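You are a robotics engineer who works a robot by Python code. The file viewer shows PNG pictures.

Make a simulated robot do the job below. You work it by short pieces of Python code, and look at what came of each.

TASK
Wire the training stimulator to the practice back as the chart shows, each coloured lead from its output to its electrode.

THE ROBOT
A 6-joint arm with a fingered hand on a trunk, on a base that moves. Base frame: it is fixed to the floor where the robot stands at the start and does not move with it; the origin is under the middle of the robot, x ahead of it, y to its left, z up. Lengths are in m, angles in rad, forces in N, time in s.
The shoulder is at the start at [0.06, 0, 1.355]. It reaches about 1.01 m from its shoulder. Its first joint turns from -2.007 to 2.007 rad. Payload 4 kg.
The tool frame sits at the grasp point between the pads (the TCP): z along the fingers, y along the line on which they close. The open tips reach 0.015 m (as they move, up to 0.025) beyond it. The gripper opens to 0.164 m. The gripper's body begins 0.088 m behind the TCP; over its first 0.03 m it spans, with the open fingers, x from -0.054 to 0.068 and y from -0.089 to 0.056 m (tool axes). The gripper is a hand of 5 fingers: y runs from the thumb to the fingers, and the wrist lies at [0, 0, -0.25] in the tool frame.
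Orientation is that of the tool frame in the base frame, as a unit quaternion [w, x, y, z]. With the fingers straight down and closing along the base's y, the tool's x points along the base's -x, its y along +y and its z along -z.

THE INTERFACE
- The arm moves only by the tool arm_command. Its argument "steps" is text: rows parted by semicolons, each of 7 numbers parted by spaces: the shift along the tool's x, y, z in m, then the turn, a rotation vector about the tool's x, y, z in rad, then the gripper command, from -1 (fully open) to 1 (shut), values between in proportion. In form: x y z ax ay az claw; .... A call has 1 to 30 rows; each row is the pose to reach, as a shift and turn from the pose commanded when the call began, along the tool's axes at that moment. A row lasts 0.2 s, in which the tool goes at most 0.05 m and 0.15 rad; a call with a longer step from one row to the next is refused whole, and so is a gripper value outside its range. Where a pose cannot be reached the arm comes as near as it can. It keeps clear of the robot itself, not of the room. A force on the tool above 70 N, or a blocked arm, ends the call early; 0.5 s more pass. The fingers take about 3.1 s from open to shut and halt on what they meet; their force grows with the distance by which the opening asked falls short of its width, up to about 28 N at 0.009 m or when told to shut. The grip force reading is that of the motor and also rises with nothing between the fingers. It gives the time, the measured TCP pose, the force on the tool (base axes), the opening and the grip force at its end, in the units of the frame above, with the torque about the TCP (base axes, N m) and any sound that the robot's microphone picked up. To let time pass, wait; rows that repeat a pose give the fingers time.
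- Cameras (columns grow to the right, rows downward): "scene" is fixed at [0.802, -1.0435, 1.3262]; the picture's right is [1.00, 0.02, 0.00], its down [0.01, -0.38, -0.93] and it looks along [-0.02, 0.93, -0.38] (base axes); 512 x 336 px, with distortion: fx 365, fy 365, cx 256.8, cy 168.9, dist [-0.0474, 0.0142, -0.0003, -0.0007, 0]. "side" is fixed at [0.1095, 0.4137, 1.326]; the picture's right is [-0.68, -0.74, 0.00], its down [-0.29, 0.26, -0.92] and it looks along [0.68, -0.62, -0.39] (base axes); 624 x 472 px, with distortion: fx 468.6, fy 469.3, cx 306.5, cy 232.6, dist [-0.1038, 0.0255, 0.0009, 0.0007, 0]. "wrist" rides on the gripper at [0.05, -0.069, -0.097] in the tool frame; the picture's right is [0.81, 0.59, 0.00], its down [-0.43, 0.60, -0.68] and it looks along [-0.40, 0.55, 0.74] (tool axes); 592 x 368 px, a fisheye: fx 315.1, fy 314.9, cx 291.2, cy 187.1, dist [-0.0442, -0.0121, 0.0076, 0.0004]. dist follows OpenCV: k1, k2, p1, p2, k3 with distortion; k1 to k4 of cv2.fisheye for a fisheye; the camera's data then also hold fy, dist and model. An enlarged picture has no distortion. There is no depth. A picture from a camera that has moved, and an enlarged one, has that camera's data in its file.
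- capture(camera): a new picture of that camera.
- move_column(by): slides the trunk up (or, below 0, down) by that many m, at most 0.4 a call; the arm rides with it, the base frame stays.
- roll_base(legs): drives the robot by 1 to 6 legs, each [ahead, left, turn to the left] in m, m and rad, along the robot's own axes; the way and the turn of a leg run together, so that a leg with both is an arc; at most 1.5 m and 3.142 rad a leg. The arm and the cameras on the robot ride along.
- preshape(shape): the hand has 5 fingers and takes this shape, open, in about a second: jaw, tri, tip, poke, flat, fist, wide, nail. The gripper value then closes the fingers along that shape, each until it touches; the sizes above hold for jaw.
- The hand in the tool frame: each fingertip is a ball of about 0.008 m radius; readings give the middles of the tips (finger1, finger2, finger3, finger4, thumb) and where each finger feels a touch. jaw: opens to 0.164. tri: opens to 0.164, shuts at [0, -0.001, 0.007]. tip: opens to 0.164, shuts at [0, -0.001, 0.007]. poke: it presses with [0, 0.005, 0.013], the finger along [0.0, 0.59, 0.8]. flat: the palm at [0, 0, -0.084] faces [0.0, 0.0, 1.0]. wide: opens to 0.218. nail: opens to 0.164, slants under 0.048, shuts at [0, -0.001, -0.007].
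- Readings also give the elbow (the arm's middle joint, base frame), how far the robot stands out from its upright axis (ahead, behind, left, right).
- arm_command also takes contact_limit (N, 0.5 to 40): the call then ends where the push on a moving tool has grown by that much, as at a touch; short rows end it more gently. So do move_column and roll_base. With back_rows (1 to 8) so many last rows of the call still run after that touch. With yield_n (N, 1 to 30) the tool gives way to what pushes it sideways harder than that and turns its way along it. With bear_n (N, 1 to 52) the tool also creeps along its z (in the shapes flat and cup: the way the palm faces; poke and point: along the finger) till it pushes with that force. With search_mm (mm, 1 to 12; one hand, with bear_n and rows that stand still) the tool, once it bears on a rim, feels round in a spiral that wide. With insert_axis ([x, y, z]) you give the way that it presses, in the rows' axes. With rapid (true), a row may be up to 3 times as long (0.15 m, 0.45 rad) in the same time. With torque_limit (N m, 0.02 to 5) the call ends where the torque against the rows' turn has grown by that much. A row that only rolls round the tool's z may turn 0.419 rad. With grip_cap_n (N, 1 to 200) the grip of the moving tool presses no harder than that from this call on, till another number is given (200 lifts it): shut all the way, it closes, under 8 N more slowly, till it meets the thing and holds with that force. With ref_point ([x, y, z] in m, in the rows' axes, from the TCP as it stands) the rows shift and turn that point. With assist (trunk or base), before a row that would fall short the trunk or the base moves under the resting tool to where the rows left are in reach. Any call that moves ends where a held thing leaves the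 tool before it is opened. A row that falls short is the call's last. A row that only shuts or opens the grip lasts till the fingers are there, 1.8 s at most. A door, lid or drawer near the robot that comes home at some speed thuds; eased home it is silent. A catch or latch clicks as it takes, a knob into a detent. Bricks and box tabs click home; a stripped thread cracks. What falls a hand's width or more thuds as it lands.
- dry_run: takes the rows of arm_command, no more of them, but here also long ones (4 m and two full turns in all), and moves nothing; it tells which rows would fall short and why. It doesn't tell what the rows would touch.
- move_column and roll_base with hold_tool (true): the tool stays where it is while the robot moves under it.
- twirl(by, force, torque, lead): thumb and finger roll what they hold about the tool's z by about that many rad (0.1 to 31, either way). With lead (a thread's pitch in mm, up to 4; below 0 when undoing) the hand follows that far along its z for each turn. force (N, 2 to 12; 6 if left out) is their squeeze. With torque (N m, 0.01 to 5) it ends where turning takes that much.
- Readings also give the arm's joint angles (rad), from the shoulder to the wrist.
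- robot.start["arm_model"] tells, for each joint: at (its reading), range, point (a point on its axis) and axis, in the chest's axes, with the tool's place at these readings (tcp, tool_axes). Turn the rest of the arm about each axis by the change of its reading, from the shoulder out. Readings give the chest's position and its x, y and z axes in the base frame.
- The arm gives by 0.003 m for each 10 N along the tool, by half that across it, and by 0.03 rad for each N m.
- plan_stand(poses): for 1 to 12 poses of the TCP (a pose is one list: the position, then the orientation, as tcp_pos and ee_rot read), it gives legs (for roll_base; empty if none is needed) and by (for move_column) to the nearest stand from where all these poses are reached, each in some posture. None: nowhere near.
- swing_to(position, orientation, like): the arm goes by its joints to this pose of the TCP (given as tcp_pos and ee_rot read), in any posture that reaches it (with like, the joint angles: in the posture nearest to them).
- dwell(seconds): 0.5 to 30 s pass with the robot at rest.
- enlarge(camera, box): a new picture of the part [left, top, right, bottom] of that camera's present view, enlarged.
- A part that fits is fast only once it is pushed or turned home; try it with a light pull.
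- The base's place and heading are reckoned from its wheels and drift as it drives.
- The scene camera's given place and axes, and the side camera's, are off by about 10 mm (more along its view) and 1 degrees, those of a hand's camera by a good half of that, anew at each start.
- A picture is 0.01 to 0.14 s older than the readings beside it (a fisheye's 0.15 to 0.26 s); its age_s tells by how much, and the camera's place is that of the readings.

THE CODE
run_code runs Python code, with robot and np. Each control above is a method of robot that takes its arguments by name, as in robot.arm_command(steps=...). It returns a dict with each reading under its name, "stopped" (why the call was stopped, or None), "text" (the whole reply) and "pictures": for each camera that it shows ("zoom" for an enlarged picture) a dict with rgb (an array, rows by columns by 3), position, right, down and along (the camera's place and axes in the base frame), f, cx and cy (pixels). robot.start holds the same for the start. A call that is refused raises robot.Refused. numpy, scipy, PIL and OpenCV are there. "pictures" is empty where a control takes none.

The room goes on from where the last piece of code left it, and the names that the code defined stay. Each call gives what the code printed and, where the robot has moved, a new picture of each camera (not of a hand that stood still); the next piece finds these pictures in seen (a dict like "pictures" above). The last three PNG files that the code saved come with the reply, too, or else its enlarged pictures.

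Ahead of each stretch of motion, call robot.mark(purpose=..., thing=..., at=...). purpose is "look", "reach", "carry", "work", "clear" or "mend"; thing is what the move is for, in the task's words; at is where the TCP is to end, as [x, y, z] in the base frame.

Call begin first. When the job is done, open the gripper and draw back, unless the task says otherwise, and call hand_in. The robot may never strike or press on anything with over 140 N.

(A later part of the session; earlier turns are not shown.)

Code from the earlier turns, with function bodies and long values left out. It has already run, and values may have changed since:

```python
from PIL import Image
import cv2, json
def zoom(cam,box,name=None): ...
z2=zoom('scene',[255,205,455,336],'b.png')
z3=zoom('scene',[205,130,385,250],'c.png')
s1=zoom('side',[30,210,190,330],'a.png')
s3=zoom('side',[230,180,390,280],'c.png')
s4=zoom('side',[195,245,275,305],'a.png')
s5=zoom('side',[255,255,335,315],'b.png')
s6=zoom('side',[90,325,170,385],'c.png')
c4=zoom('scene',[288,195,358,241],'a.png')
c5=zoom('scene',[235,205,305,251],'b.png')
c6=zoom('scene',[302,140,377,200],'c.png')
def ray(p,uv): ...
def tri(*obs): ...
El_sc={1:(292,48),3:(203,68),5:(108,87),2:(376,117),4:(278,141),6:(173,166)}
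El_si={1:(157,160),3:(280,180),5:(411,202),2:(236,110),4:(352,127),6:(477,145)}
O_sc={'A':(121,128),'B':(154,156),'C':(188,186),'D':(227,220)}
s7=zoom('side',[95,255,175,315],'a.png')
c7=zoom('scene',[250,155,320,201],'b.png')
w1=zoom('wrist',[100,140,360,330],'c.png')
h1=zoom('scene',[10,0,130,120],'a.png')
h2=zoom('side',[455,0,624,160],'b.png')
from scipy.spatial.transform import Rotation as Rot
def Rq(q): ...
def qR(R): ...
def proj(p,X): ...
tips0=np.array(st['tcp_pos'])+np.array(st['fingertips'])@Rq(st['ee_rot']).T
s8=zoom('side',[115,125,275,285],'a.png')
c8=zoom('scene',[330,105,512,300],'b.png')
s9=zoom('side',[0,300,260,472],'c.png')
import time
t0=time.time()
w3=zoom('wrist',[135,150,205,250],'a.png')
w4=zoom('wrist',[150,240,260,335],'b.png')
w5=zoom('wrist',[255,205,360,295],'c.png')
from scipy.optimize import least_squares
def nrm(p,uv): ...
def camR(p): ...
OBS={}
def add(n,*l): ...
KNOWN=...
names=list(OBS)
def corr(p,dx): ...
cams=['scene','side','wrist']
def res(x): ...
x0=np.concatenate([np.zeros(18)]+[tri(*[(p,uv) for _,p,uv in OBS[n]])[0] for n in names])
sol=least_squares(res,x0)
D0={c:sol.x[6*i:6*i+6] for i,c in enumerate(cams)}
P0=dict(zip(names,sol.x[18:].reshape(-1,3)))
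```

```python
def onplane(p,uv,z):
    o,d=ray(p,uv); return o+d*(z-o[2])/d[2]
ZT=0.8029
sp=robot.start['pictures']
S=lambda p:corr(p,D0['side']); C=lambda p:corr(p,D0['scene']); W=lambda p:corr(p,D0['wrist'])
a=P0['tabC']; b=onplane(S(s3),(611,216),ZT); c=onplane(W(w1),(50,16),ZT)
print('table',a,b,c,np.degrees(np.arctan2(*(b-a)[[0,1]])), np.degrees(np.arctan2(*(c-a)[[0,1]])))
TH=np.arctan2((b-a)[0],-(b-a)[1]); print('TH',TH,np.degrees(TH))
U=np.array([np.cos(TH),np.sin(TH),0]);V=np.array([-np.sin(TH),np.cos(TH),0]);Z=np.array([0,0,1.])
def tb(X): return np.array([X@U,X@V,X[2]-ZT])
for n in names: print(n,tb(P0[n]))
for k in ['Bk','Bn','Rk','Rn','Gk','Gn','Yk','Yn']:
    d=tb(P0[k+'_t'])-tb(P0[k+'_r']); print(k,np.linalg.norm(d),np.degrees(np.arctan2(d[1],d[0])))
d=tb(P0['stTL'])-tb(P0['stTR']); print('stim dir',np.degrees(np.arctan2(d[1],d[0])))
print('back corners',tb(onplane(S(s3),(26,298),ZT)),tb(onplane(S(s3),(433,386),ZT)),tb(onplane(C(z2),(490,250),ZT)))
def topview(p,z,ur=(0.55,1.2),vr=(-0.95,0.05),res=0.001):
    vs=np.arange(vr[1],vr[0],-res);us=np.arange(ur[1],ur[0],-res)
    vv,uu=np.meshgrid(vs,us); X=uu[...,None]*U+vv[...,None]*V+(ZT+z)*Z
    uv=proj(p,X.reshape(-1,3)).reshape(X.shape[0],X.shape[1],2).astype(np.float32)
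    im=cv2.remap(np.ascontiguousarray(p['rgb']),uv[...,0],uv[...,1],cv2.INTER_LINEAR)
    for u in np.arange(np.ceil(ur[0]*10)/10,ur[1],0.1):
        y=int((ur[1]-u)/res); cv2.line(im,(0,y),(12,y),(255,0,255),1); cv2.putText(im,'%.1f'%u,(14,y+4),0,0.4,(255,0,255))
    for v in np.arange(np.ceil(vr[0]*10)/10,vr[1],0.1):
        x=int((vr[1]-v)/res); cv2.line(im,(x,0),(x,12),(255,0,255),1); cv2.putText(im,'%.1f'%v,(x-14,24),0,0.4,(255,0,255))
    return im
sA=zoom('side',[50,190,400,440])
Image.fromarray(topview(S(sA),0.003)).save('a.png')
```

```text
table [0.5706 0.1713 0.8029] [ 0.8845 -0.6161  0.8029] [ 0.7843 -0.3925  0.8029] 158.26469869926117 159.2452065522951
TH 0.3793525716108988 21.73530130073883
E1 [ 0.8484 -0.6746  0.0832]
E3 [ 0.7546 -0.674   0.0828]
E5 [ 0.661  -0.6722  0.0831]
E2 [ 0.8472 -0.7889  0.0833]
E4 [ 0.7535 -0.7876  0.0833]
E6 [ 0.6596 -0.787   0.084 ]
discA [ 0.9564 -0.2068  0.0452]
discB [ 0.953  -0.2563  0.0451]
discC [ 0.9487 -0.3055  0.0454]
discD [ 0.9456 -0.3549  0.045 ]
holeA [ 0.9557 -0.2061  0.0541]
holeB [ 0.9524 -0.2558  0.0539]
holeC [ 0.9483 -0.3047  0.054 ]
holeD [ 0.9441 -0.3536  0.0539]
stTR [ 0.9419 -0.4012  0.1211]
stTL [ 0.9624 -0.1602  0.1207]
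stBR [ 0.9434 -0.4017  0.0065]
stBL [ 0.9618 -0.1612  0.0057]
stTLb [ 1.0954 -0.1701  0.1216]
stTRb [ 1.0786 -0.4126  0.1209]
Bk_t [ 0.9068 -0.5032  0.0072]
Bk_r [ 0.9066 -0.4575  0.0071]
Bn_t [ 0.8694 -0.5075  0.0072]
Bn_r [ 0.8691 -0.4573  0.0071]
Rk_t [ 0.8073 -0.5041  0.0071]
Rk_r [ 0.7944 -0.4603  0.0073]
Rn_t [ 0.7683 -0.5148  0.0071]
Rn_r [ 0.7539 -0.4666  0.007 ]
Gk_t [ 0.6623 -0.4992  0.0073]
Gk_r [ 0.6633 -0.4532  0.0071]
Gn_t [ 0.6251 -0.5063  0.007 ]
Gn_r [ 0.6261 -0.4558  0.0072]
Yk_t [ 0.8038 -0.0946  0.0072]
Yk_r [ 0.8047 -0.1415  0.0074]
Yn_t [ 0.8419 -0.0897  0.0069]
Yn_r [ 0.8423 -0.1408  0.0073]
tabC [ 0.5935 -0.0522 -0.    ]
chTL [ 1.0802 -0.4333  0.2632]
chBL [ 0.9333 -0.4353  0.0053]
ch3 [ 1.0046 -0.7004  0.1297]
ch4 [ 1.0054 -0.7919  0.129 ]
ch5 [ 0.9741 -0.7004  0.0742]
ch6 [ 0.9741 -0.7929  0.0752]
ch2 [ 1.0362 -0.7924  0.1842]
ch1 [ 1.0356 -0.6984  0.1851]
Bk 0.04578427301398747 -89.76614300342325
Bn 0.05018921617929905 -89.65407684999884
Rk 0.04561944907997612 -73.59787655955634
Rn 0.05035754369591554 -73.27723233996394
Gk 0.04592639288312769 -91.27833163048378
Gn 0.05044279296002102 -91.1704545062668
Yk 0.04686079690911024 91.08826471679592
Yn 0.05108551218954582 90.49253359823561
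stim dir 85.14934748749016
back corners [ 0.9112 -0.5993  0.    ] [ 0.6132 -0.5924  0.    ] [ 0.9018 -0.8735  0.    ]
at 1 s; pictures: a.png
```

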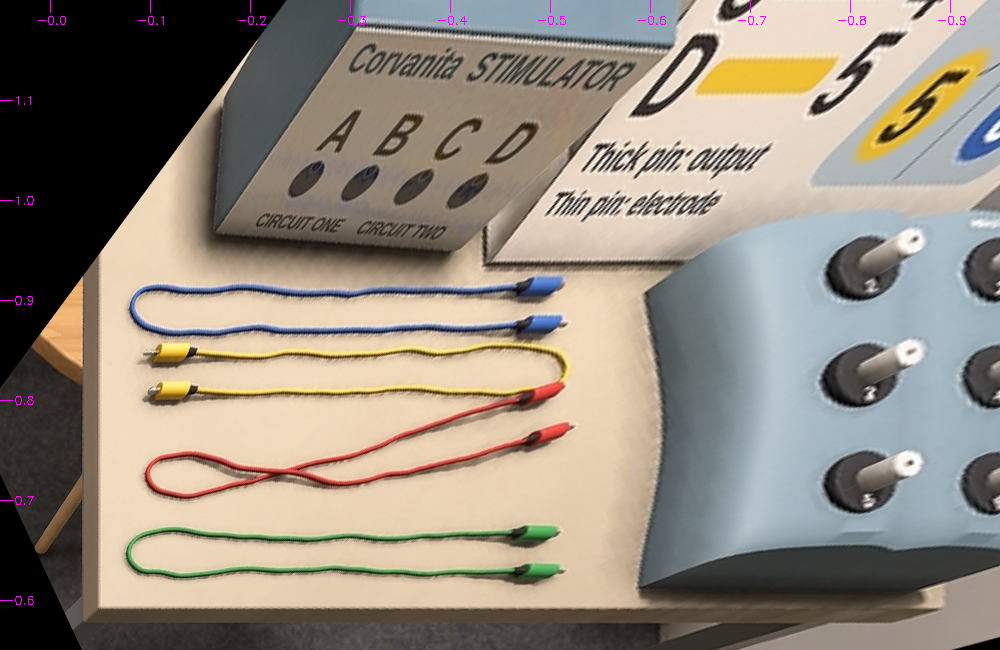

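```python
AM=robot.start['arm_model']
JI=[0,1,3,4,5,6]
q0=np.array(AM['at']); JR=np.array(AM['range']); JP=np.array(AM['point']); JA=np.array(AM['axis'])
def orth(M):
    u_,_,vt=np.linalg.svd(M); return u_@vt
T0p=np.array(AM['tcp']); T0R=orth(np.array(AM['tool_axes']).T)
def fk(q,full=False):
    R=np.eye(3);t=np.zeros(3);pts=[];axs=[]
    for j in JI:
        p=R@JP[j]+t; a=R@JA[j]/np.linalg.norm(JA[j]); pts.append(p);axs.append(a)
        Rj=Rot.from_rotvec(a*(q[j]-q0[j])).as_matrix(); R=Rj@R; t=Rj@(t-p)+p
    if full: return R@T0p+t,R@T0R,pts,axs
    return R@T0p+t,R@T0R
def ik(p,R,seed,it=60):
    q=np.array(seed,float)
    for _ in range(it):
        pp,RR,pts,axs=fk(q,True)
        e=np.concatenate([p-pp,0.3*Rot.from_matrix(R@RR.T).as_rotvec()])
        if np.linalg.norm(e)<2e-5: break
        J=np.array([np.concatenate([np.cross(a,pp-o),0.3*a]) for o,a in zip(pts,axs)]).T
        dq=J.T@np.linalg.solve(J@J.T+1e-4*np.eye(6),e); m=np.abs(dq).max()
        if m>0.4: dq*=0.4/m
        q[JI]+=dq
    return q,np.linalg.norm(e)
def margin(q): return np.minimum(q-JR[:,0],JR[:,1]-q)[JI]
print(fk(q0))
def Rgrip(a,up,t):
    # a pin direction, up = thumb side
    a=a/np.linalg.norm(a); up=up-a*(up@a); up/=np.linalg.norm(up)
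    z=a*np.sin(t)-up*np.cos(t); y=-a*np.cos(t)-up*np.sin(t)
    return np.stack([np.cross(y,z),y,z],1)
PIN=np.array([0,0.0206,0.014])
tg=np.radians(64)
def wrap(q):
    q=q.copy()
    for j in (4,6): q[j]=(q[j]+np.pi)%(2*np.pi)-np.pi
    return q
def iks(p,R):
    out=[]
    w=p-0.25*R[:,2]; j0=-np.arctan2(w[1],w[0]-0.059)
    q,e=ik(p,R,[j0,0.7,0,1.6,0.3,0.6,-1.0],100)
    if e>1e-3 or q[3]<0:
        q,e=ik(p,R,[j0,0.7,0,1.6,-0.5,-0.6,1.0],100)
    if e>1e-3: return []
    q=wrap(q); q2=q.copy(); q2[4]+=np.pi;q2[5]*=-1;q2[6]+=np.pi
    return [q,wrap(q2)]
poses={}
for k in ['Bk','Bn','Rk','Rn','Gk','Gn','Yk','Yn']:
    a=P0[k+'_t']-P0[k+'_r'];a[2]=0;a/=np.linalg.norm(a); pp=P0[k+'_r']+0.014*a
    if k=='Bk': a=Rot.from_rotvec([0,0,0.3]).apply(a)
    R=Rgrip(a,Z,tg); poses[k]=(pp-R@PIN,R)
nS=np.cross(P0['stTL']-P0['stTR'],Z);nS/=np.linalg.norm(nS)
for k in 'ABCD':
    for nm,t in(('',tg),('p',np.radians(80))):
        R=Rgrip(nS,Z,t); poses[k+nm]=(P0['hole'+k]-0.022*nS-R@PIN,R)
for k in '3456':
    for nm,up in(('v',-V),('u',U),('m',-U)):
        R=Rgrip(-Z,up,tg); poses['E'+k+nm]=(P0['E'+k]+0.03*Z-R@PIN,R)
def evalstand(bu,bv,h,zc,verbose=True):
    c=bu*U+bv*V+zc*Z; Rc=Rot.from_rotvec([0,0,h]).as_matrix()
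    for k,(p,R) in poses.items():
        s=iks(Rc.T@(p-c),Rc.T@R)
        print(k,[ (np.round(q[JI],2).tolist(),round(margin(q).min(),2)) for q in s])
evalstand(0.25,-0.40,TH,1.355)
```

```text
(array([ 0.3895, -0.3027, -0.1571]), array([[-1.    ,  0.    ,  0.0007],
       [-0.    ,  1.    , -0.0003],
       [-0.0007, -0.0003, -1.    ]]))
Bk [([-0.27, 1.62, 1.1, -1.41, 1.14, -0.46], np.float64(0.27)), ([-0.27, 1.62, 1.1, 1.73, -1.14, 2.68], np.float64(0.27))]
Bn [([-0.27, 1.69, 0.93, -1.12, 1.3, -0.52], np.float64(0.11)), ([-0.27, 1.69, 0.93, 2.03, -1.3, 2.62], np.float64(0.11))]
Rk [([-0.33, 1.51, 1.5, -1.46, 1.13, -0.15], np.float64(0.29)), ([-0.33, 1.51, 1.5, 1.68, -1.13, 2.99], np.float64(0.01))]
Rn [([-0.35, 1.49, 1.62, -1.5, 1.12, -0.04], np.float64(0.3)), ([-0.35, 1.49, 1.62, 1.64, -1.12, 3.1], np.float64(-0.1))]
Gk [([-0.42, 1.48, 1.66, -1.13, 1.12, 0.0], np.float64(0.3)), ([-0.42, 1.48, 1.66, 2.01, -1.12, -3.14], np.float64(-0.14))]
Gn [([-0.46, 1.48, 1.75, -1.13, 1.08, 0.09], np.float64(0.34)), ([-0.46, 1.48, 1.75, 2.01, -1.08, -3.05], np.float64(-0.05))]
Yk [([-0.09, 1.55, 1.31, 1.5, 1.12, 0.31], np.float64(0.3)), ([-0.09, 1.55, 1.31, -1.64, -1.12, -2.83], np.float64(0.17))]
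Yn [([-0.08, 1.6, 1.16, 1.46, 1.12, 0.42], np.float64(0.29)), ([-0.08, 1.6, 1.16, -1.68, -1.12, -2.72], np.float64(0.28))]
A [([-0.5, 1.38, 1.62, -2.51, 0.99, -0.1], np.float64(0.35)), ([-0.5, 1.38, 1.62, 0.63, -0.99, 3.05], np.float64(-0.04))]
Ap [([-0.53, 1.56, 1.5, -2.51, 1.32, -0.05], np.float64(0.09)), ([-0.53, 1.56, 1.5, 0.63, -1.32, 3.09], np.float64(-0.09))]
B [([-0.4, 1.36, 1.69, -2.64, 1.04, -0.05], np.float64(0.22)), ([-0.4, 1.36, 1.69, 0.5, -1.04, 3.09], np.float64(-0.09))]
Bp [([-0.43, 1.54, 1.57, -2.63, 1.37, -0.01], np.float64(0.04)), ([-0.43, 1.54, 1.57, 0.52, -1.37, 3.13], np.float64(-0.13))]
C [([-0.29, 1.35, 1.75, -2.76, 1.08, -0.02], np.float64(0.1)), ([-0.29, 1.35, 1.75, 0.38, -1.08, 3.13], np.float64(-0.12))]
Cp [([-0.32, 1.54, 1.63, -2.74, 1.42, 0.01], np.float64(-0.01)), ([-0.32, 1.54, 1.63, 0.4, -1.42, -3.13], np.float64(-0.13))]
D [([-0.17, 1.35, 1.79, -2.88, 1.12, 0.0], np.float64(-0.02)), ([-0.17, 1.35, 1.79, 0.26, -1.12, -3.14], np.float64(-0.14))]
Dp [([-0.19, 1.54, 1.68, -2.87, 1.46, 0.02], np.float64(-0.05)), ([-0.19, 1.54, 1.68, 0.27, -1.46, -3.12], np.float64(-0.12))]
E3v [([0.74, 1.18, 1.35, 0.4, 0.97, -2.6], np.float64(0.4)), ([0.74, 1.18, 1.35, -2.74, -0.97, 0.54], np.float64(0.12))]
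E3u [([0.44, 1.26, 1.17, -0.21, 1.14, 2.83], np.float64(0.17)), ([0.44, 1.26, 1.17, 2.93, -1.14, -0.31], np.float64(-0.07))]
E3m [([0.72, 0.93, 2.04, 2.09, 0.34, -2.79], np.float64(0.21)), ([0.72, 0.93, 2.04, -1.05, -0.34, 0.35], np.float64(0.53))]
E4v [([0.87, 1.39, 0.89, 0.31, 1.23, -2.59], np.float64(0.18)), ([0.87, 1.39, 0.89, -2.84, -1.23, 0.55], np.float64(0.03))]
E4u [([0.59, 1.44, 0.8, -0.26, 1.3, 2.67], np.float64(0.11)), ([0.59, 1.44, 0.8, 2.89, -1.3, -0.47], np.float64(-0.02))]
E4m [([0.9, 1.01, 1.78, 1.41, 0.35, -2.24], np.float64(0.76)), ([0.9, 1.01, 1.78, -1.73, -0.35, 0.9], np.float64(0.79))]
E5v [([0.86, 1.07, 1.63, 0.39, 0.84, -2.75], np.float64(0.25)), ([0.86, 1.07, 1.63, -2.75, -0.84, 0.39], np.float64(0.12))]
E5u [([0.51, 1.1, 1.55, -0.27, 0.91, 2.84], np.float64(0.16)), ([0.51, 1.1, 1.55, 2.87, -0.91, -0.3], np.float64(-0.01))]
E5m [([0.9, 0.89, 2.22, 2.2, 0.44, -3.09], np.float64(-0.09)), ([0.9, 0.89, 2.22, -0.94, -0.44, 0.05], np.float64(0.34))]
E6v [([0.98, 1.23, 1.24, 0.28, 1.08, -2.73], np.float64(0.27)), ([0.98, 1.23, 1.24, -2.86, -1.08, 0.41], np.float64(0.0))]
E6u [([0.67, 1.21, 1.28, -0.32, 1.04, 2.69], np.float64(0.32)), ([0.67, 1.21, 1.28, 2.82, -1.04, -0.46], np.float64(0.04))]
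E6m [([1.06, 0.95, 1.95, 1.56, 0.39, -2.57], np.float64(0.43)), ([1.06, 0.95, 1.95, -1.59, -0.39, 0.57], np.float64(0.61))]
at 1 s; pictures: none, as the robot has not moved
```

```python
# closed-form IK (spherical wrist), family with wrist pitch > 0
SH=np.array([0.059,0.0002,0.0004])
L1=np.linalg.norm(JP[3]-JP[1]); L2=np.linalg.norm(JP[5]-JP[3])
e1=JP[3]-JP[1]; e2=JP[5]-JP[3]
a1=np.arctan2(np.hypot(*e1[:2]),e1[2])-q0[1]; a2=np.arctan2(np.hypot(*e2[:2]),e2[2])-q0[1]-q0[3]
print(L1,L2,a1,a2,np.arctan2(np.hypot(*JA[4][:2]),JA[4][2])-q0[1]-q0[3])
def Ry(a): return np.array([[np.cos(a),0,np.sin(a)],[0,1,0],[-np.sin(a),0,np.cos(a)]])
def Rz(a): return np.array([[np.cos(a),-np.sin(a),0],[np.sin(a),np.cos(a),0],[0,0,1]])
OFF6=None
def ikc(p,R,fam=1):
    w=p-0.25*R[:,2]-SH; j0=-np.arctan2(w[1],w[0]); r=np.hypot(w[0],w[1]); d=np.hypot(r,w[2])
    c=(d*d-L1*L1-L2*L2)/(2*L1*L2)
    if abs(c)>1: return None
    el=np.arccos(c); b1=np.arctan2(r,w[2])-np.arctan2(L2*np.sin(el),L1+L2*np.cos(el))
    j1=b1-a1; j3=b1+el-a2-j1
    M=(Rz(-j0)@Ry(j1+j3)).T@R
    j5=np.arccos(np.clip(M[2,2],-1,1)); j4=np.arctan2(M[1,2],M[0,2]); j6=np.arctan2(M[2,1],-M[2,0])+(OFF6 or 0)
    q=np.array([j0,j1,0,j3,j4,j5,j6])
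    if fam<0: q[4]+=np.pi;q[5]*=-1;q[6]+=np.pi
    return wrap(q)
qq=ikc(T0p,T0R); OFF6=q0[6]-qq[6]; print(qq,q0,OFF6)
def chest(bu,bv,h,zc): return bu*U+bv*V+zc*Z, Rz(h)
def mg(p,R,c,Rc,fam=1):
    q=ikc(Rc.T@(p-c),Rc.T@R,fam)
    if q is None: return -1,None
    m=margin(q); m[2]=min(m[2],q[3]-0.45)
    return min(m.min(),abs(q[5])-0.15),q
def best(bu,bv,zc,h=TH):
    c,Rc=chest(bu,bv,h,zc); out={}
    for k in ['Bk','Bn','Rk','Rn','Gk','Gn','Yk','Yn']: out[k]=mg(*poses[k],c,Rc)[0]
    for k in 'ABCD':
        bb=-1
        for ro in (-0.35,0,0.35):
            up=Rot.from_rotvec(nS*ro).apply(Z); ms=[]
            for t in (tg,np.radians(78)):
                R=Rgrip(nS,up,t); m,q=mg(P0['hole'+k]-0.022*nS-R@PIN,R,c,Rc)
                if q is not None and k!='D' and q[4]>0: m=-1
                ms.append(m)
            bb=max(bb,min(ms))
        out[k]=bb
    for k in '3456':
        bb=-1
        for ya in (-0.9,-0.6,-0.3,0,0.3):
            R=Rgrip(-Z,Rz(ya)@(-V),tg); bb=max(bb,mg(P0['E'+k]+0.03*Z-R@PIN,R,c,Rc)[0])
        out[k]=bb
    return out
rs=[]
for bu in (0.18,0.22,0.26):
  for bv in (-0.35,-0.4,-0.45,-0.5,-0.55):
    for zc in (1.2,1.25,1.3,1.355):
        o=best(bu,bv,zc); rs.append((min(o.values()),bu,bv,zc,o))
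rs.sort(key=lambda x:-x[0])
for r_ in rs[:10]: print(np.round(r_[:4],2),{k:round(float(v),2) for k,v in r_[4].items()})
```

```text
0.3548762460351495 0.40609683574241257 0.10939643612368094 -0.09681956217685284 -0.0007707394350844332
[ 0.742   0.2394  0.      2.0636  0.0003  0.8379 -0.7422] [ 0.7419  0.2395  0.      2.0635 -0.0002  0.8386 -2.3127] -1.5705215239742953
[ 0.08  0.22 -0.4   1.2 ] {'Bk': 0.26, 'Bn': 0.08, 'Rk': 0.27, 'Rn': 0.28, 'Gk': 0.24, 'Gn': 0.27, 'Yk': 0.28, 'Yn': 0.27, 'A': 0.23, 'B': 0.19, 'C': 0.15, 'D': 0.11, '3': 0.55, '4': 0.54, '5': 0.6, '6': 0.57}
[ 0.08  0.22 -0.4   1.25] {'Bk': 0.26, 'Bn': 0.09, 'Rk': 0.28, 'Rn': 0.29, 'Gk': 0.26, 'Gn': 0.29, 'Yk': 0.29, 'Yn': 0.28, 'A': 0.2, 'B': 0.16, 'C': 0.12, 'D': 0.08, '3': 0.61, '4': 0.6, '5': 0.58, '6': 0.63}
[ 0.06  0.22 -0.4   1.3 ] {'Bk': 0.26, 'Bn': 0.08, 'Rk': 0.28, 'Rn': 0.29, 'Gk': 0.27, 'Gn': 0.3, 'Yk': 0.29, 'Yn': 0.28, 'A': 0.19, 'B': 0.14, 'C': 0.1, 'D': 0.06, '3': 0.6, '4': 0.62, '5': 0.5, '6': 0.58}
[ 0.06  0.26 -0.45  1.2 ] {'Bk': 0.22, 'Bn': 0.06, 'Rk': 0.25, 'Rn': 0.27, 'Gk': 0.24, 'Gn': 0.28, 'Yk': 0.33, 'Yn': 0.32, 'A': 0.2, 'B': 0.15, 'C': 0.11, 'D': 0.06, '3': 0.62, '4': 0.63, '5': 0.46, '6': 0.6}
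[ 0.06  0.22 -0.4   1.36] {'Bk': 0.26, 'Bn': 0.06, 'Rk': 0.28, 'Rn': 0.29, 'Gk': 0.27, 'Gn': 0.31, 'Yk': 0.29, 'Yn': 0.28, 'A': 0.19, 'B': 0.15, 'C': 0.1, 'D': 0.06, '3': 0.56, '4': 0.58, '5': 0.43, '6': 0.57}
[ 0.04  0.18 -0.4   1.2 ] {'Bk': 0.25, 'Bn': 0.04, 'Rk': 0.27, 'Rn': 0.28, 'Gk': 0.2, 'Gn': 0.24, 'Yk': 0.27, 'Yn': 0.25, 'A': 0.3, 'B': 0.26, 'C': 0.23, 'D': 0.11, '3': 0.56, '4': 0.52, '5': 0.58, '6': 0.56}
[ 0.04  0.18 -0.4   1.25] {'Bk': 0.25, 'Bn': 0.04, 'Rk': 0.27, 'Rn': 0.28, 'Gk': 0.22, 'Gn': 0.26, 'Yk': 0.27, 'Yn': 0.25, 'A': 0.27, 'B': 0.23, 'C': 0.2, 'D': 0.11, '3': 0.58, '4': 0.57, '5': 0.61, '6': 0.62}
[ 0.03  0.26 -0.45  1.25] {'Bk': 0.23, 'Bn': 0.07, 'Rk': 0.26, 'Rn': 0.28, 'Gk': 0.26, 'Gn': 0.3, 'Yk': 0.33, 'Yn': 0.33, 'A': 0.17, 'B': 0.13, 'C': 0.08, 'D': 0.03, '3': 0.56, '4': 0.56, '5': 0.44, '6': 0.55}
[ 0.03  0.26 -0.4   1.2 ] {'Bk': 0.27, 'Bn': 0.12, 'Rk': 0.28, 'Rn': 0.29, 'Gk': 0.27, 'Gn': 0.31, 'Yk': 0.3, 'Yn': 0.29, 'A': 0.16, 'B': 0.11, 'C': 0.07, 'D': 0.03, '3': 0.57, '4': 0.56, '5': 0.54, '6': 0.58}
[ 0.03  0.22 -0.45  1.25] {'Bk': 0.21, 'Bn': 0.03, 'Rk': 0.25, 'Rn': 0.27, 'Gk': 0.22, 'Gn': 0.26, 'Yk': 0.32, 'Yn': 0.31, 'A': 0.24, 'B': 0.19, 'C': 0.15, 'D': 0.11, '3': 0.58, '4': 0.58, '5': 0.52, '6': 0.57}
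at 1 s; pictures: none, as the robot has not moved
```

```python
print('box on floor',onplane(S(sp['side']),(447,333),0),onplane(S(sp['side']),(503,340),0),'leg',tb(onplane(S(sp['side']),(365,433),0)))
sh=0.275*U-0.425*V; goal=sh-np.array([0.059,0,0]); print(goal,tb(goal+ZT*Z))
robot.mark(purpose="reach",thing="red lead's thick plug",at=[0.915,-0.145,0.83])
r=robot.roll_base(legs=[[float(goal[0]),float(goal[1]),0.0]])
print(r['text'])
```

```text
box on floor [ 1.0297 -1.3338  0.    ] [ 0.8115 -1.4716  0.    ] leg [ 0.6176 -0.8769 -0.8029]
[ 0.3538 -0.2929  0.    ] [ 0.2202 -0.4032  0.    ]
time: 3.7
tcp_pos: [0.7389, -0.5968, 1.1971]
ee_rot: [0.001, 0.004, 1.0, 0.0]
ft_force: [0.2, 0.4, 0.0]
wrist_torque: [-0.01, -0.04, 0.01]
finger_gap: 0.1638
grip_force: 0.1
shape: tip
fingertips: [[0.113, -0.0377, -0.0112], [0.0532, 0.0733, 0.0069], [-0.053, 0.0731, 0.0072], [-0.1125, -0.0372, -0.0108], [-0.0004, -0.0898, 0.0059]]
joint angles: [0.744, 0.237, 0.0, 2.065, 0.0, 0.84, -2.314]
elbow: [0.4974, -0.3731, 1.6879]
trunk travel left (down, up): [-0.883, 0.107]
robot x, y, heading: [0.3491, -0.2907, -0.01]
stands out: [0.515, 0.328, 0.308, 0.401]
chest position: [0.3514, -0.2906, 1.3546]
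chest axes: [[1.0, -0.0073, 0.0], [0.0073, 1.0, -0.0004], [0.0, 0.0004, 1.0]]
at 4 s; pictures: scene, wrist, side
```

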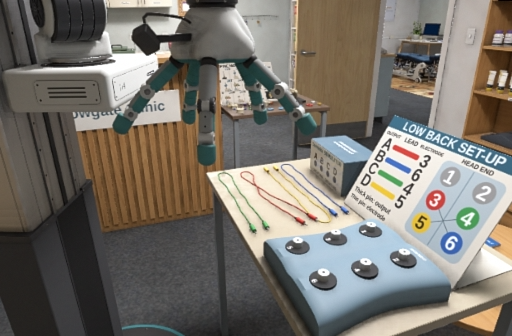

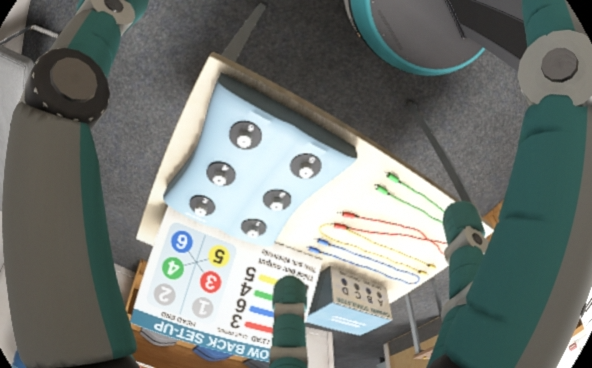

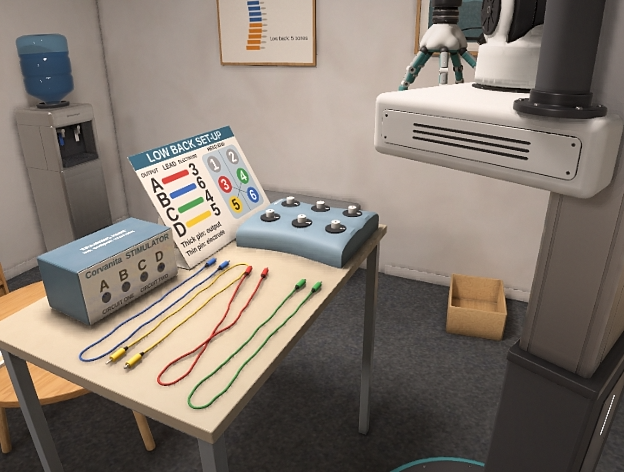

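```python
rD=r
w6=zoom('wrist',[180,110,330,250],'a.png')
w7=zoom('wrist',[300,160,405,265],'b.png')
w8=zoom('wrist',[315,230,440,335],'c.png')
h5=zoom('scene',[105,40,325,175])
Image.fromarray(h5['rgb']).save('h5.png')
print(w6['f'],w7['f'],w8['f'],h5['f'])
```

```text
1167.5 1635.9 1188.4 840.2
at 4 s; pictures: b.png, c.png, h5.png
```

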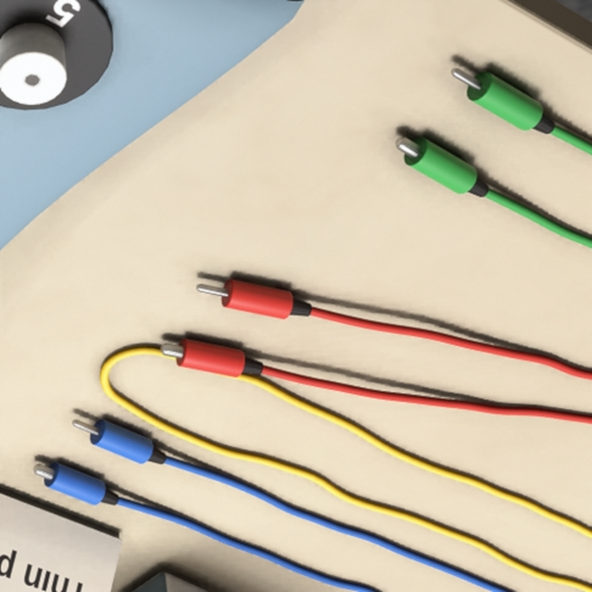

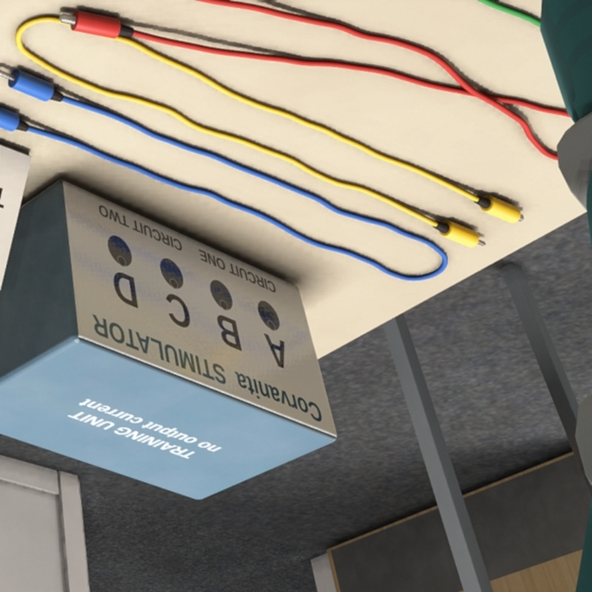

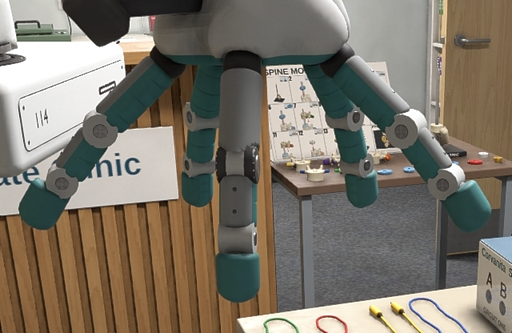

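View /workdir/runs/start0/h5.png

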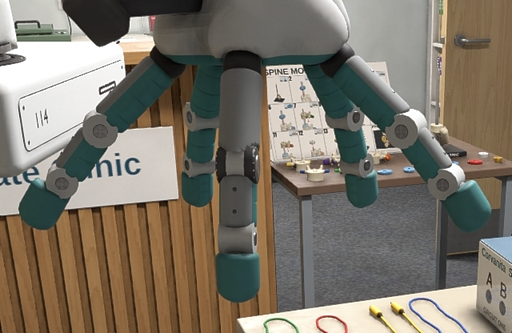

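View /workdir/runs/start0/a.png

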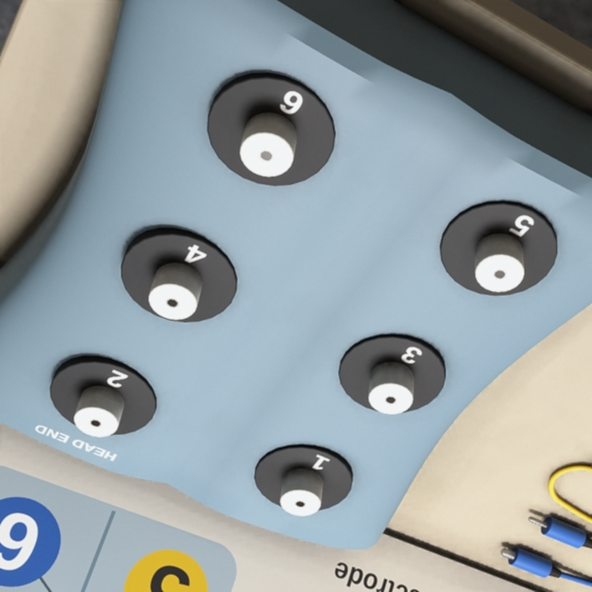

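```python
for k,uv in {6:(266,156),5:(500,274),4:(172,303),3:(390,400),2:(95,423),1:(301,504)}.items(): add('E%d'%k,('wrist',w6,uv))
for n,uv in {'Gn_t':(454,72),'Gn_r':(551,128),'Gk_t':(400,143),'Gk_r':(486,191),'Rn_t':(198,288),'Rn_r':(310,310),'Rk_t':(164,349),'Rk_r':(261,369),'Bn_t':(75,423),'Bn_r':(163,458),'Bk_t':(37,468),'Bk_r':(117,499)}.items(): add(n,('wrist',w7,uv))
for n,uv in {'discD':(120,251),'discC':(171,274),'discB':(221,295),'discA':(268,316),'stTR':(77,338),'stTL':(336,437),'stTLb':(199,499),'stBR':(63,180),'Yn_t':(485,243),'Yn_r':(438,225),'Yk_r':(478,200)}.items(): add(n,('wrist',w8,uv))
def tipsW(r): return np.array(r['tcp_pos'])+np.array(r['fingertips'])@Rq(r['ee_rot']).T
tD=tipsW(rD)
GROUP={id(p):'old' for p in (w1,w3,w4,w5)}; GROUP.update({id(p):'D' for p in (w6,w7,w8)})
KN=[(c,p,uv,X,'old') for c,p,uv,X in KNOWN]+[('scene',h5,(38,213),tD[0],'D'),('scene',h5,(197,192),tD[1],'D'),('scene',h5,(362,192),tD[2],'D'),('scene',h5,(471,214),tD[3],'D'),('scene',h5,(238,284),tD[4],'D')]
def wcorr(p,dx):
    q=dict(p); R=camR(p); q['position']=np.array(p['position'])+R@dx[:3]
    R=R@Rot.from_rotvec(dx[3:]).as_matrix(); q['right'],q['down'],q['along']=R.T; return q
def rig(X,g): return Rot.from_rotvec(g[3:]).apply(np.array(X)-np.array([0.35,-0.29,0]))+np.array([0.35,-0.29,0])+g[:3]
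def rigcam(p,g):
    q=dict(p); q['position']=rig(p['position'],g); R=Rot.from_rotvec(g[3:]).as_matrix()@camR(p); q['right'],q['down'],q['along']=R.T; return q
def run_ba(Pinit,verbose=True):
    names=list(OBS); groups=sorted(set(GROUP.values())|{k[4] for k in KN}); ng=len(groups)
    def unpack(x):
        D={c:x[6*i:6*i+6] for i,c in enumerate(cams)}; G={g:x[18+6*i:24+6*i] for i,g in enumerate(groups)}
        return D,G,dict(zip(names,x[18+6*ng:].reshape(-1,3)))
    def camof(cam,p,D,G):
        if cam!='wrist': return corr(p,D[cam])
        g=GROUP[id(p)]; q=wcorr(p,D['wrist'])
        return rigcam(q,G[g]) if g=='old' else corr(q,G[g])
    bypic={}
    for n in names:
        for cam,p,uv in OBS[n]: bypic.setdefault(id(p),(cam,p,[],[])); bypic[id(p)][2].append(n); bypic[id(p)][3].append(uv)
    def res(x):
        D,G,P=unpack(x); out=[]
        for cam,p,ns,uvs in bypic.values():
            out+=list(((proj(camof(cam,p,D,G),np.array([P[n] for n in ns]))-np.array(uvs))/max(1.2,p['f']/1300)).ravel())
        for cam,p,uv,X,g in KN:
            XX=rig(X,G[g]) if g=='old' else X+G[g][:3]
            out+=list((proj(corr(p,D[cam]),XX)[0]-uv)/2.5)
        for c in cams:
            s=0.5 if c=='wrist' else 1.3
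            out+=list(D[c][:3]/(0.008*s))+list(D[c][3:]/(0.012*s))
        for g in groups:
            out+=list(G[g]/(np.array([.01,.01,.001,.002,.002,.015]) if g=='old' else np.array([.0005]*3+[.002]*3)))
        zs=np.array([P[n][2] for n in names if n[-2:] in('_t','_r')]); out+=list((zs-zs.mean())/0.0004)
        zs=np.array([P['hole'+k][2] for k in 'ABCD']); out+=list((zs-zs.mean())/0.0003)
        return np.array(out)
    x0=np.concatenate([np.zeros(18+6*ng)]+[Pinit[n] if n in Pinit else tri(*[(p,uv) for _,p,uv in OBS[n]])[0] for n in names])
    sol=least_squares(res,x0,loss='soft_l1',f_scale=1.5)
    D,G,P=unpack(sol.x)
    if verbose:
        print('cost',sol.cost,len(sol.fun)); print(D); print(G)
        for n in names:
            e=[np.round(proj(camof(cam,p,D,G),P[n])[0]-uv,1).tolist() for cam,p,uv in OBS[n]]
            if np.abs(e).max()>3: print(n,e)
        print([np.round(proj(corr(p,D[cam]),rig(X,G[g]) if g=='old' else X+G[g][:3])[0]-uv,1).tolist() for cam,p,uv,X,g in KN])
    return D,G,P
D1,G1,P1=run_ba(P0)
for n in P1: print(n,P1[n],P1[n]-P0[n])
```

```text
cost 41.984927339995934 360
{'scene': array([ 0.0024, -0.0083,  0.0041, -0.0093,  0.0066,  0.0076]), 'side': array([ 0.0163, -0.0192, -0.0108,  0.0129, -0.0051, -0.0036]), 'wrist': array([-0.0003, -0.0034,  0.0125,  0.0117, -0.0073, -0.0062])}
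{'D': array([-0.    ,  0.0001, -0.    , -0.0003,  0.0001,  0.0002]), 'old': array([ 0.0051, -0.0029,  0.0001, -0.0005, -0.    , -0.0039])}
stBL [[0.3, -1.4], [0.9, 4.0], [-1.0, 1.3]]
[[1.6, -0.3], [0.2, 0.8], [-2.8, 0.8], [-0.0, -1.2], [-2.7, -0.5], [-0.2, 0.3], [2.6, 0.1], [-1.0, 0.8], [1.0, 0.8], [-0.4, 1.5], [0.2, 1.2], [0.6, -2.9]]
E1 [ 1.0438 -0.3182  0.8856] [ 0.0059 -0.0057 -0.0006]
E3 [ 0.9566 -0.3521  0.8854] [ 0.0061 -0.0055 -0.0003]
E5 [ 0.8688 -0.3853  0.8853] [ 0.0059 -0.0057 -0.0006]
E2 [ 1.0851 -0.4253  0.8856] [ 0.006  -0.0062 -0.0006]
E4 [ 0.9975 -0.4587  0.8856] [ 0.0059 -0.0061 -0.0006]
E6 [ 0.9097 -0.4925  0.8863] [ 0.0055 -0.0057 -0.0006]
discA [0.9728 0.1563 0.8474] [ 0.0079 -0.0057 -0.0007]
discB [0.9876 0.109  0.8474] [ 0.0074 -0.0058 -0.0006]
discC [1.002  0.0618 0.8476] [ 0.0076 -0.0058 -0.0006]
discD [1.0168 0.0147 0.8475] [ 0.007  -0.0058 -0.0005]
holeA [0.9716 0.1567 0.8563] [ 0.0075 -0.0058 -0.0007]
holeB [0.9868 0.1093 0.8562] [ 0.0074 -0.0058 -0.0006]
holeC [1.001  0.0623 0.8563] [ 0.0073 -0.0058 -0.0006]
holeD [1.0151 0.0153 0.8562] [ 0.0071 -0.0058 -0.0006]
stTR [ 1.0311 -0.0297  0.9234] [ 0.0076 -0.0059 -0.0006]
stTL [0.9609 0.2019 0.9228] [ 0.0076 -0.0057 -0.0008]
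stBR [ 1.0317 -0.0296  0.8091] [ 0.0066 -0.0058 -0.0004]
stBL [0.9608 0.2011 0.8074] [ 0.0077 -0.0053 -0.0012]
stTLb [1.0884 0.2417 0.9239] [ 0.0078 -0.006  -0.0006]
stTRb [1.1619 0.0099 0.9233] [ 0.0073 -0.0062 -0.0005]
Bk_t [ 1.0353 -0.1376  0.8095] [ 0.0066 -0.006  -0.0006]
Bk_r [ 1.0181 -0.0951  0.8095] [ 0.0066 -0.0059 -0.0006]
Bn_t [ 1.0021 -0.1552  0.8095] [ 0.0066 -0.0057 -0.0006]
Bn_r [ 0.9834 -0.1089  0.8094] [ 0.0068 -0.0059 -0.0006]
Rk_t [ 0.9428 -0.1749  0.8095] [ 0.0062 -0.0056 -0.0005]
Rk_r [ 0.915  -0.1388  0.8096] [ 0.0065 -0.0054 -0.0005]
Rn_t [ 0.9108 -0.1992  0.8094] [ 0.0064 -0.0055 -0.0005]
Rn_r [ 0.8795 -0.1597  0.8094] [ 0.0064 -0.0054 -0.0005]
Gk_t [ 0.8062 -0.2236  0.8096] [ 0.0061 -0.0051 -0.0006]
Gk_r [ 0.7902 -0.1805  0.8095] [ 0.0062 -0.0051 -0.0005]
Gn_t [ 0.7742 -0.2438  0.8094] [ 0.0061 -0.005  -0.0005]
Gn_r [ 0.7564 -0.1966  0.8095] [ 0.006  -0.005  -0.0006]
Yk_t [0.7893 0.2045 0.8095] [ 0.0076 -0.0053 -0.0006]
Yk_r [0.8073 0.1613 0.8096] [ 0.0074 -0.0053 -0.0006]
Yn_t [0.8228 0.223  0.8092] [ 0.0076 -0.0054 -0.0006]
Yn_r [0.8418 0.1758 0.8097] [ 0.0072 -0.0053 -0.0005]
tabC [0.578  0.1665 0.8023] [ 0.0073 -0.0048 -0.0006]
chTL [ 1.1712 -0.0088  1.0656] [ 0.0073 -0.0064 -0.0005]
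chBL [ 1.0351 -0.0646  0.8075] [ 0.007  -0.0059 -0.0008]
ch3 [ 1.199 -0.285  0.932] [ 0.0065 -0.0064 -0.0006]
ch4 [ 1.2335 -0.3698  0.9312] [ 0.0063 -0.0066 -0.0007]
ch5 [ 1.1706 -0.2962  0.8764] [ 0.0064 -0.0063 -0.0007]
ch6 [ 1.2047 -0.3823  0.8774] [ 0.0062 -0.0065 -0.0007]
ch2 [ 1.2624 -0.359   0.9864] [ 0.0064 -0.0067 -0.0006]
ch1 [ 1.2271 -0.2718  0.9874] [ 0.0066 -0.0065 -0.0006]
at 4 s; pictures: none, as the robot has not moved
```

```python
P=dict(P1); ZT=0.8023
S=lambda p:corr(p,D1['side']); C=lambda p:corr(p,D1['scene']); W=lambda p:wcorr(p,D1['wrist'])
TH=np.arctan2(*( (P['chBL']-P['chBL'])[:2])) if False else TH-0.003
U=np.array([np.cos(TH),np.sin(TH),0]);V=np.array([-np.sin(TH),np.cos(TH),0])
nS=np.cross(P['stTL']-P['stTR'],Z);nS/=np.linalg.norm(nS); sS=np.cross(Z,nS)
cur=rD
def pose(r=None):
    r=r or cur; return np.array(r['tcp_pos']),Rq(r['ee_rot'])
def chestpose(r=None):
    r=r or cur; return np.array(r['chest position']),orth(np.array(r['chest axes']).T)
def qof(p,R,fam=1):
    c,Rc=chestpose(); return ikc(Rc.T@(p-c),Rc.T@R,fam)
def fkW(q):
    c,Rc=chestpose(); p,R=fk(q); return c+Rc@p,Rc@R
print(qof(*pose()),cur['joint angles'])
def claw(gap): return float(np.clip(1-gap/0.082,-1,1))
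FANG=np.radians([-18,54,126,198,270])
def handpts(r=0.033):
    zt=-0.08+np.sqrt(0.097**2-(r-0.049)**2); out=[]
    for a in FANG:
        e=np.array([np.cos(a),np.sin(a),0])
        for s,b in((0,0),(.25,.003),(.5,.0056),(.75,.003),(1,0)):
            out.append(np.r_[e*(0.049+(r-0.049)*s+b)+np.array([0,0,-0.08+(zt+0.08)*s]),0.008 if s==1 else 0.011])
    for a in np.linspace(0,2*np.pi,16,endpoint=False):
        for z_,rr in((-0.09,0.054),(-0.115,0.054),(-0.16,0.04),(-0.25,0.055)): out.append([rr*np.cos(a),rr*np.sin(a),z_,0.002])
    out.append([0.055,-0.076,-0.11,0.025])
    return np.array(out)
def sdbox(X,c,Rb,h):
    d=np.abs((X-c)@Rb)-h; return np.linalg.norm(np.maximum(d,0),axis=1)+np.minimum(d.max(1),0)
def obstacles():
    o={}
    RT=np.stack([U,V,Z],1)
    o['table']=(P['tabC']+0.3*U-0.425*V-0.015*Z,RT,np.array([.3,.425,.015]))
    o['stim']=((P['stTL']+P['stTR'])/2+0.068*nS-0.06*Z,np.stack([nS,sS,Z],1),np.array([.068,.121,.06]))
    e=P['chTL']-P['chBL'];L=np.linalg.norm(e);e/=L
    o['chart']=(P['chBL']+e*L/2-0.21*V,np.stack([e,V,np.cross(e,V)],1),np.array([L/2,.21,.002]))
    Em=np.mean([P['E%d'%k] for k in range(1,7)],0)
    o['back']=(np.r_[Em[:2],ZT+0.032],RT,np.array([.15,.14,.032]))
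    return o
def clearance(p,R,r=0.033):
    H=handpts(r); X=p+H[:,:3]@R.T
    return {k:float((sdbox(X,*b)-H[:,3]).min()) for k,b in obstacles().items()}
def timed(path,vmax=0.04,wmax=0.13,ramp=3):
    # path: function s in 0..1 -> (p,R); gives poses at even, eased speed
    ss=np.linspace(0,1,201); ps=[path(s) for s in ss]
    d=[max(np.linalg.norm(b[0]-a[0])/vmax,np.linalg.norm(Rot.from_matrix(a[1].T@b[1]).as_rotvec())/wmax) for a,b in zip(ps[:-1],ps[1:])]
    cum=np.r_[0,np.cumsum(d)]+1e-9*ss; n=1
    while True:
        w=np.array([min(1,(i+1)/(ramp+1),(n-i)/(ramp+1)) for i in range(n)])
        if w.sum()>=cum[-1]: break
        n+=1
    return [path(np.interp(x,cum,ss)) for x in np.cumsum(w)/w.sum()*cum[-1]]
def lin(a,b):
    rv=Rot.from_matrix(a[1].T@b[1]).as_rotvec()
    return lambda s:(a[0]+(b[0]-a[0])*s,a[1]@Rot.from_rotvec(rv*s).as_matrix())
def rows(ps,cl,start=None):
    p0,R0=start or pose(); out=[]
    if np.isscalar(cl): cl=[cl]*len(ps)
    for (p,R),c in zip(ps,cl):
        out.append(' '.join('%.5f'%x for x in np.r_[R0.T@(p-p0),Rot.from_matrix(R0.T@R).as_rotvec(),c]))
    return '; '.join(out)
def check(ps,r=0.033,fam=1):
    qs=np.array([qof(p,R,fam) for p,R in ps]); cs=[clearance(p,R,r) for p,R in ps]
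    print('rows',len(ps),'min margin',np.array([margin(q) for q in qs]).min(0),'min|j5|',np.abs(qs[:,5]).min().round(2),'max dq',np.abs(np.diff(qs,axis=0)).max(0)[JI] if len(ps)>1 else '')
    print({k:round(min(c[k] for c in cs),4) for k in cs[0]},'end q',qs[-1][JI])
def show(r):
    print({k:r[k] for k in r if k not in('text','pictures','chest axes','stands out','elbow','robot x, y, heading','trunk travel left (down, up)','arm_model')})
def go(ps,cl,quiet=False,**kw):
    global cur
    cur=robot.arm_command(steps=rows(ps,cl),**kw)
    if not quiet: print(cur['text'])
    return cur
def jpath(qa,qb,lift=0):
    def f(s):
        p,R=fkW(qa+(qb-qa)*s); return p+Z*lift*np.sin(np.pi*s),R
    return f
def fixends(f,a,b):
    p0,R0=f(0);p1,R1=f(1); dp0=a[0]-p0;dp1=b[0]-p1
    r0=Rot.from_matrix(a[1]@R0.T).as_rotvec(); r1=Rot.from_matrix(b[1]@R1.T).as_rotvec()
    def g(s):
        p,R=f(s); return p+dp0*(1-s)+dp1*s,Rot.from_rotvec(r0*(1-s)+r1*s).as_matrix()@R
    return g
tg=np.radians(64)
a=P['Rk_t']-P['Rk_r'];a[2]=0;a/=np.linalg.norm(a)
Rg=Rgrip(a,Z,tg); pinch=P['Rk_r']+0.014*a
pre=(pinch+0.05*Z-Rg@np.array([0,0.027,0.0157]),Rg)
f=fixends(jpath(qof(*pose()),qof(*pre),0.03),pose(),pre)
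ps=timed(f); check(ps,0.06); print(np.array([tb(p) for p,R in ps])[::2])
print(robot.dry_run(steps=rows(ps,claw(0.05)))['text'])
```

```text
[ 0.7434  0.2414  0.      2.0625  0.0022  0.8365 -2.3147] [0.744, 0.237, 0.0, 2.065, 0.0, 0.84, -2.314]
rows 18 min margin [1.2391 0.5765 0.5164 1.4603 0.2693 0.7308] min|j5| 0.85 max dq [0.1264 0.0847 0.0468 0.1167 0.0382 0.1682]
{'table': 0.0297, 'stim': 0.0907, 'chart': 0.0985, 'back': 0.0391} end q [-0.7156  1.385   1.5042 -1.4021  1.1444 -0.2769]
[[ 0.4756 -0.8232  0.3897]
 [ 0.5139 -0.8052  0.3646]
 [ 0.5737 -0.7729  0.3245]
 [ 0.6306 -0.7362  0.2841]
 [ 0.6825 -0.6933  0.2432]
 [ 0.7276 -0.6435  0.2019]
 [ 0.764  -0.5872  0.1604]
 [ 0.7905 -0.5256  0.1192]
 [ 0.8015 -0.4849  0.0936]]
every row is in reach
fingertips at the last pose, as now bent (base frame): [[0.835, -0.222, 0.929], [0.863, -0.16, 0.822], [0.947, -0.095, 0.822], [1.014, -0.084, 0.928], [0.949, -0.184, 0.968]]
at 4 s; pictures: scene, wrist, side
```

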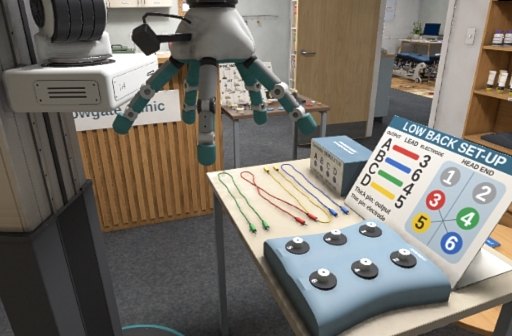

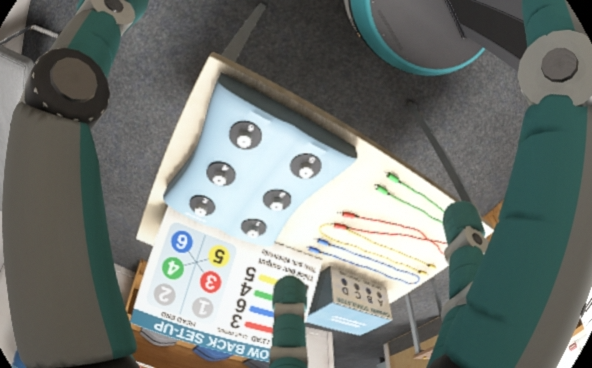

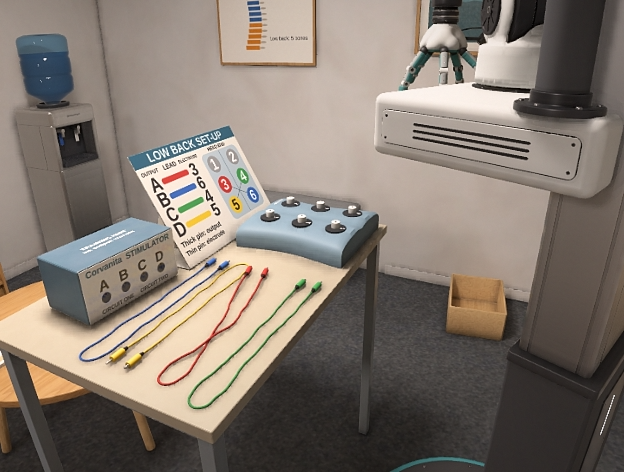

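```python
robot.mark(purpose="reach",thing="red lead's thick plug",at=[float(x) for x in pre[0]-0.05*Z])
cur=robot.preshape(shape='jaw')
f=fixends(jpath(qof(*pose()),qof(*pre),0.04),pose(),pre)
ps=timed(f)
r=go(ps,claw(0.05))
rP=r
def zat(cam,X,half,name=None):
    # enlarge around a world point; half = half width in m
    if cam=='wrist': p=W(wristcam())
    else: p=(S if cam=='side' else C)(sp[cam])
    uv=proj(p,X)[0]; h=half*p['f']/np.linalg.norm(X-p['position']); H,Wd=sp[cam]['rgb'].shape[:2]
    hv=h*(H/Wd if cam!='wrist' else 1)
    box=[int(max(0,uv[0]-h)),int(max(0,uv[1]-hv)),int(min(Wd,uv[0]+h+1)),int(min(H,uv[1]+hv+1))]
    return zoom(cam,box,name)
p_,R_=pose(robot.start); WC_p=R_.T@(sp['wrist']['position']-p_); WC_R=R_.T@camR(sp['wrist']); print(WC_p,WC_R.T)
def wristcam(ps=None):
    p,R=ps or pose(); q=dict(sp['wrist']); q['position']=p+R@WC_p; q['right'],q['down'],q['along']=(R@WC_R).T; return q
h6=zat('side',pose()[0]-0.03*pose()[1][:,2]-0.02*Z,0.12,'a.png')
h7=zat('scene',pose()[0]-0.02*Z,0.11,'b.png')
```

```text
time: 9.3
tcp_pos: [0.9214, -0.1462, 0.8914]
ee_rot: [0.169, -0.274, 0.802, -0.503]
ft_force: [0.2, -0.7, -0.6]
wrist_torque: [-0.01, 0.01, -0.01]
finger_gap: 0.0496
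grip_force: 0.1
shape: jaw
fingertips: [[0.0311, -0.0099, 0.0071], [0.0192, 0.0272, 0.0051], [-0.0188, 0.0267, 0.0059], [-0.0318, -0.0103, 0.0064], [0.0003, -0.033, 0.0072]]
joint angles: [-0.721, 1.379, 0.0, 1.511, -1.395, 1.147, -0.279]
elbow: [0.6759, -0.0574, 1.3852]
joints allow a turn about the tool's z of: [3.142, -2.618]
trunk travel left (down, up): [-0.883, 0.107]
robot x, y, heading: [0.3492, -0.2908, -0.01]
stands out: [0.616, 0.328, 0.393, 0.308]
chest position: [0.3539, -0.2894, 1.3555]
chest axes: [[1.0, -0.0072, -0.0015], [0.0072, 1.0, -0.0023], [0.0015, 0.0023, 1.0]]
[ 0.0497 -0.0691 -0.0977] [[ 0.8085  0.5885  0.0005]
 [-0.4326  0.595  -0.6774]
 [-0.3989  0.5475  0.7356]]
at 9 s; pictures: scene, wrist, side, a.png, b.png
```

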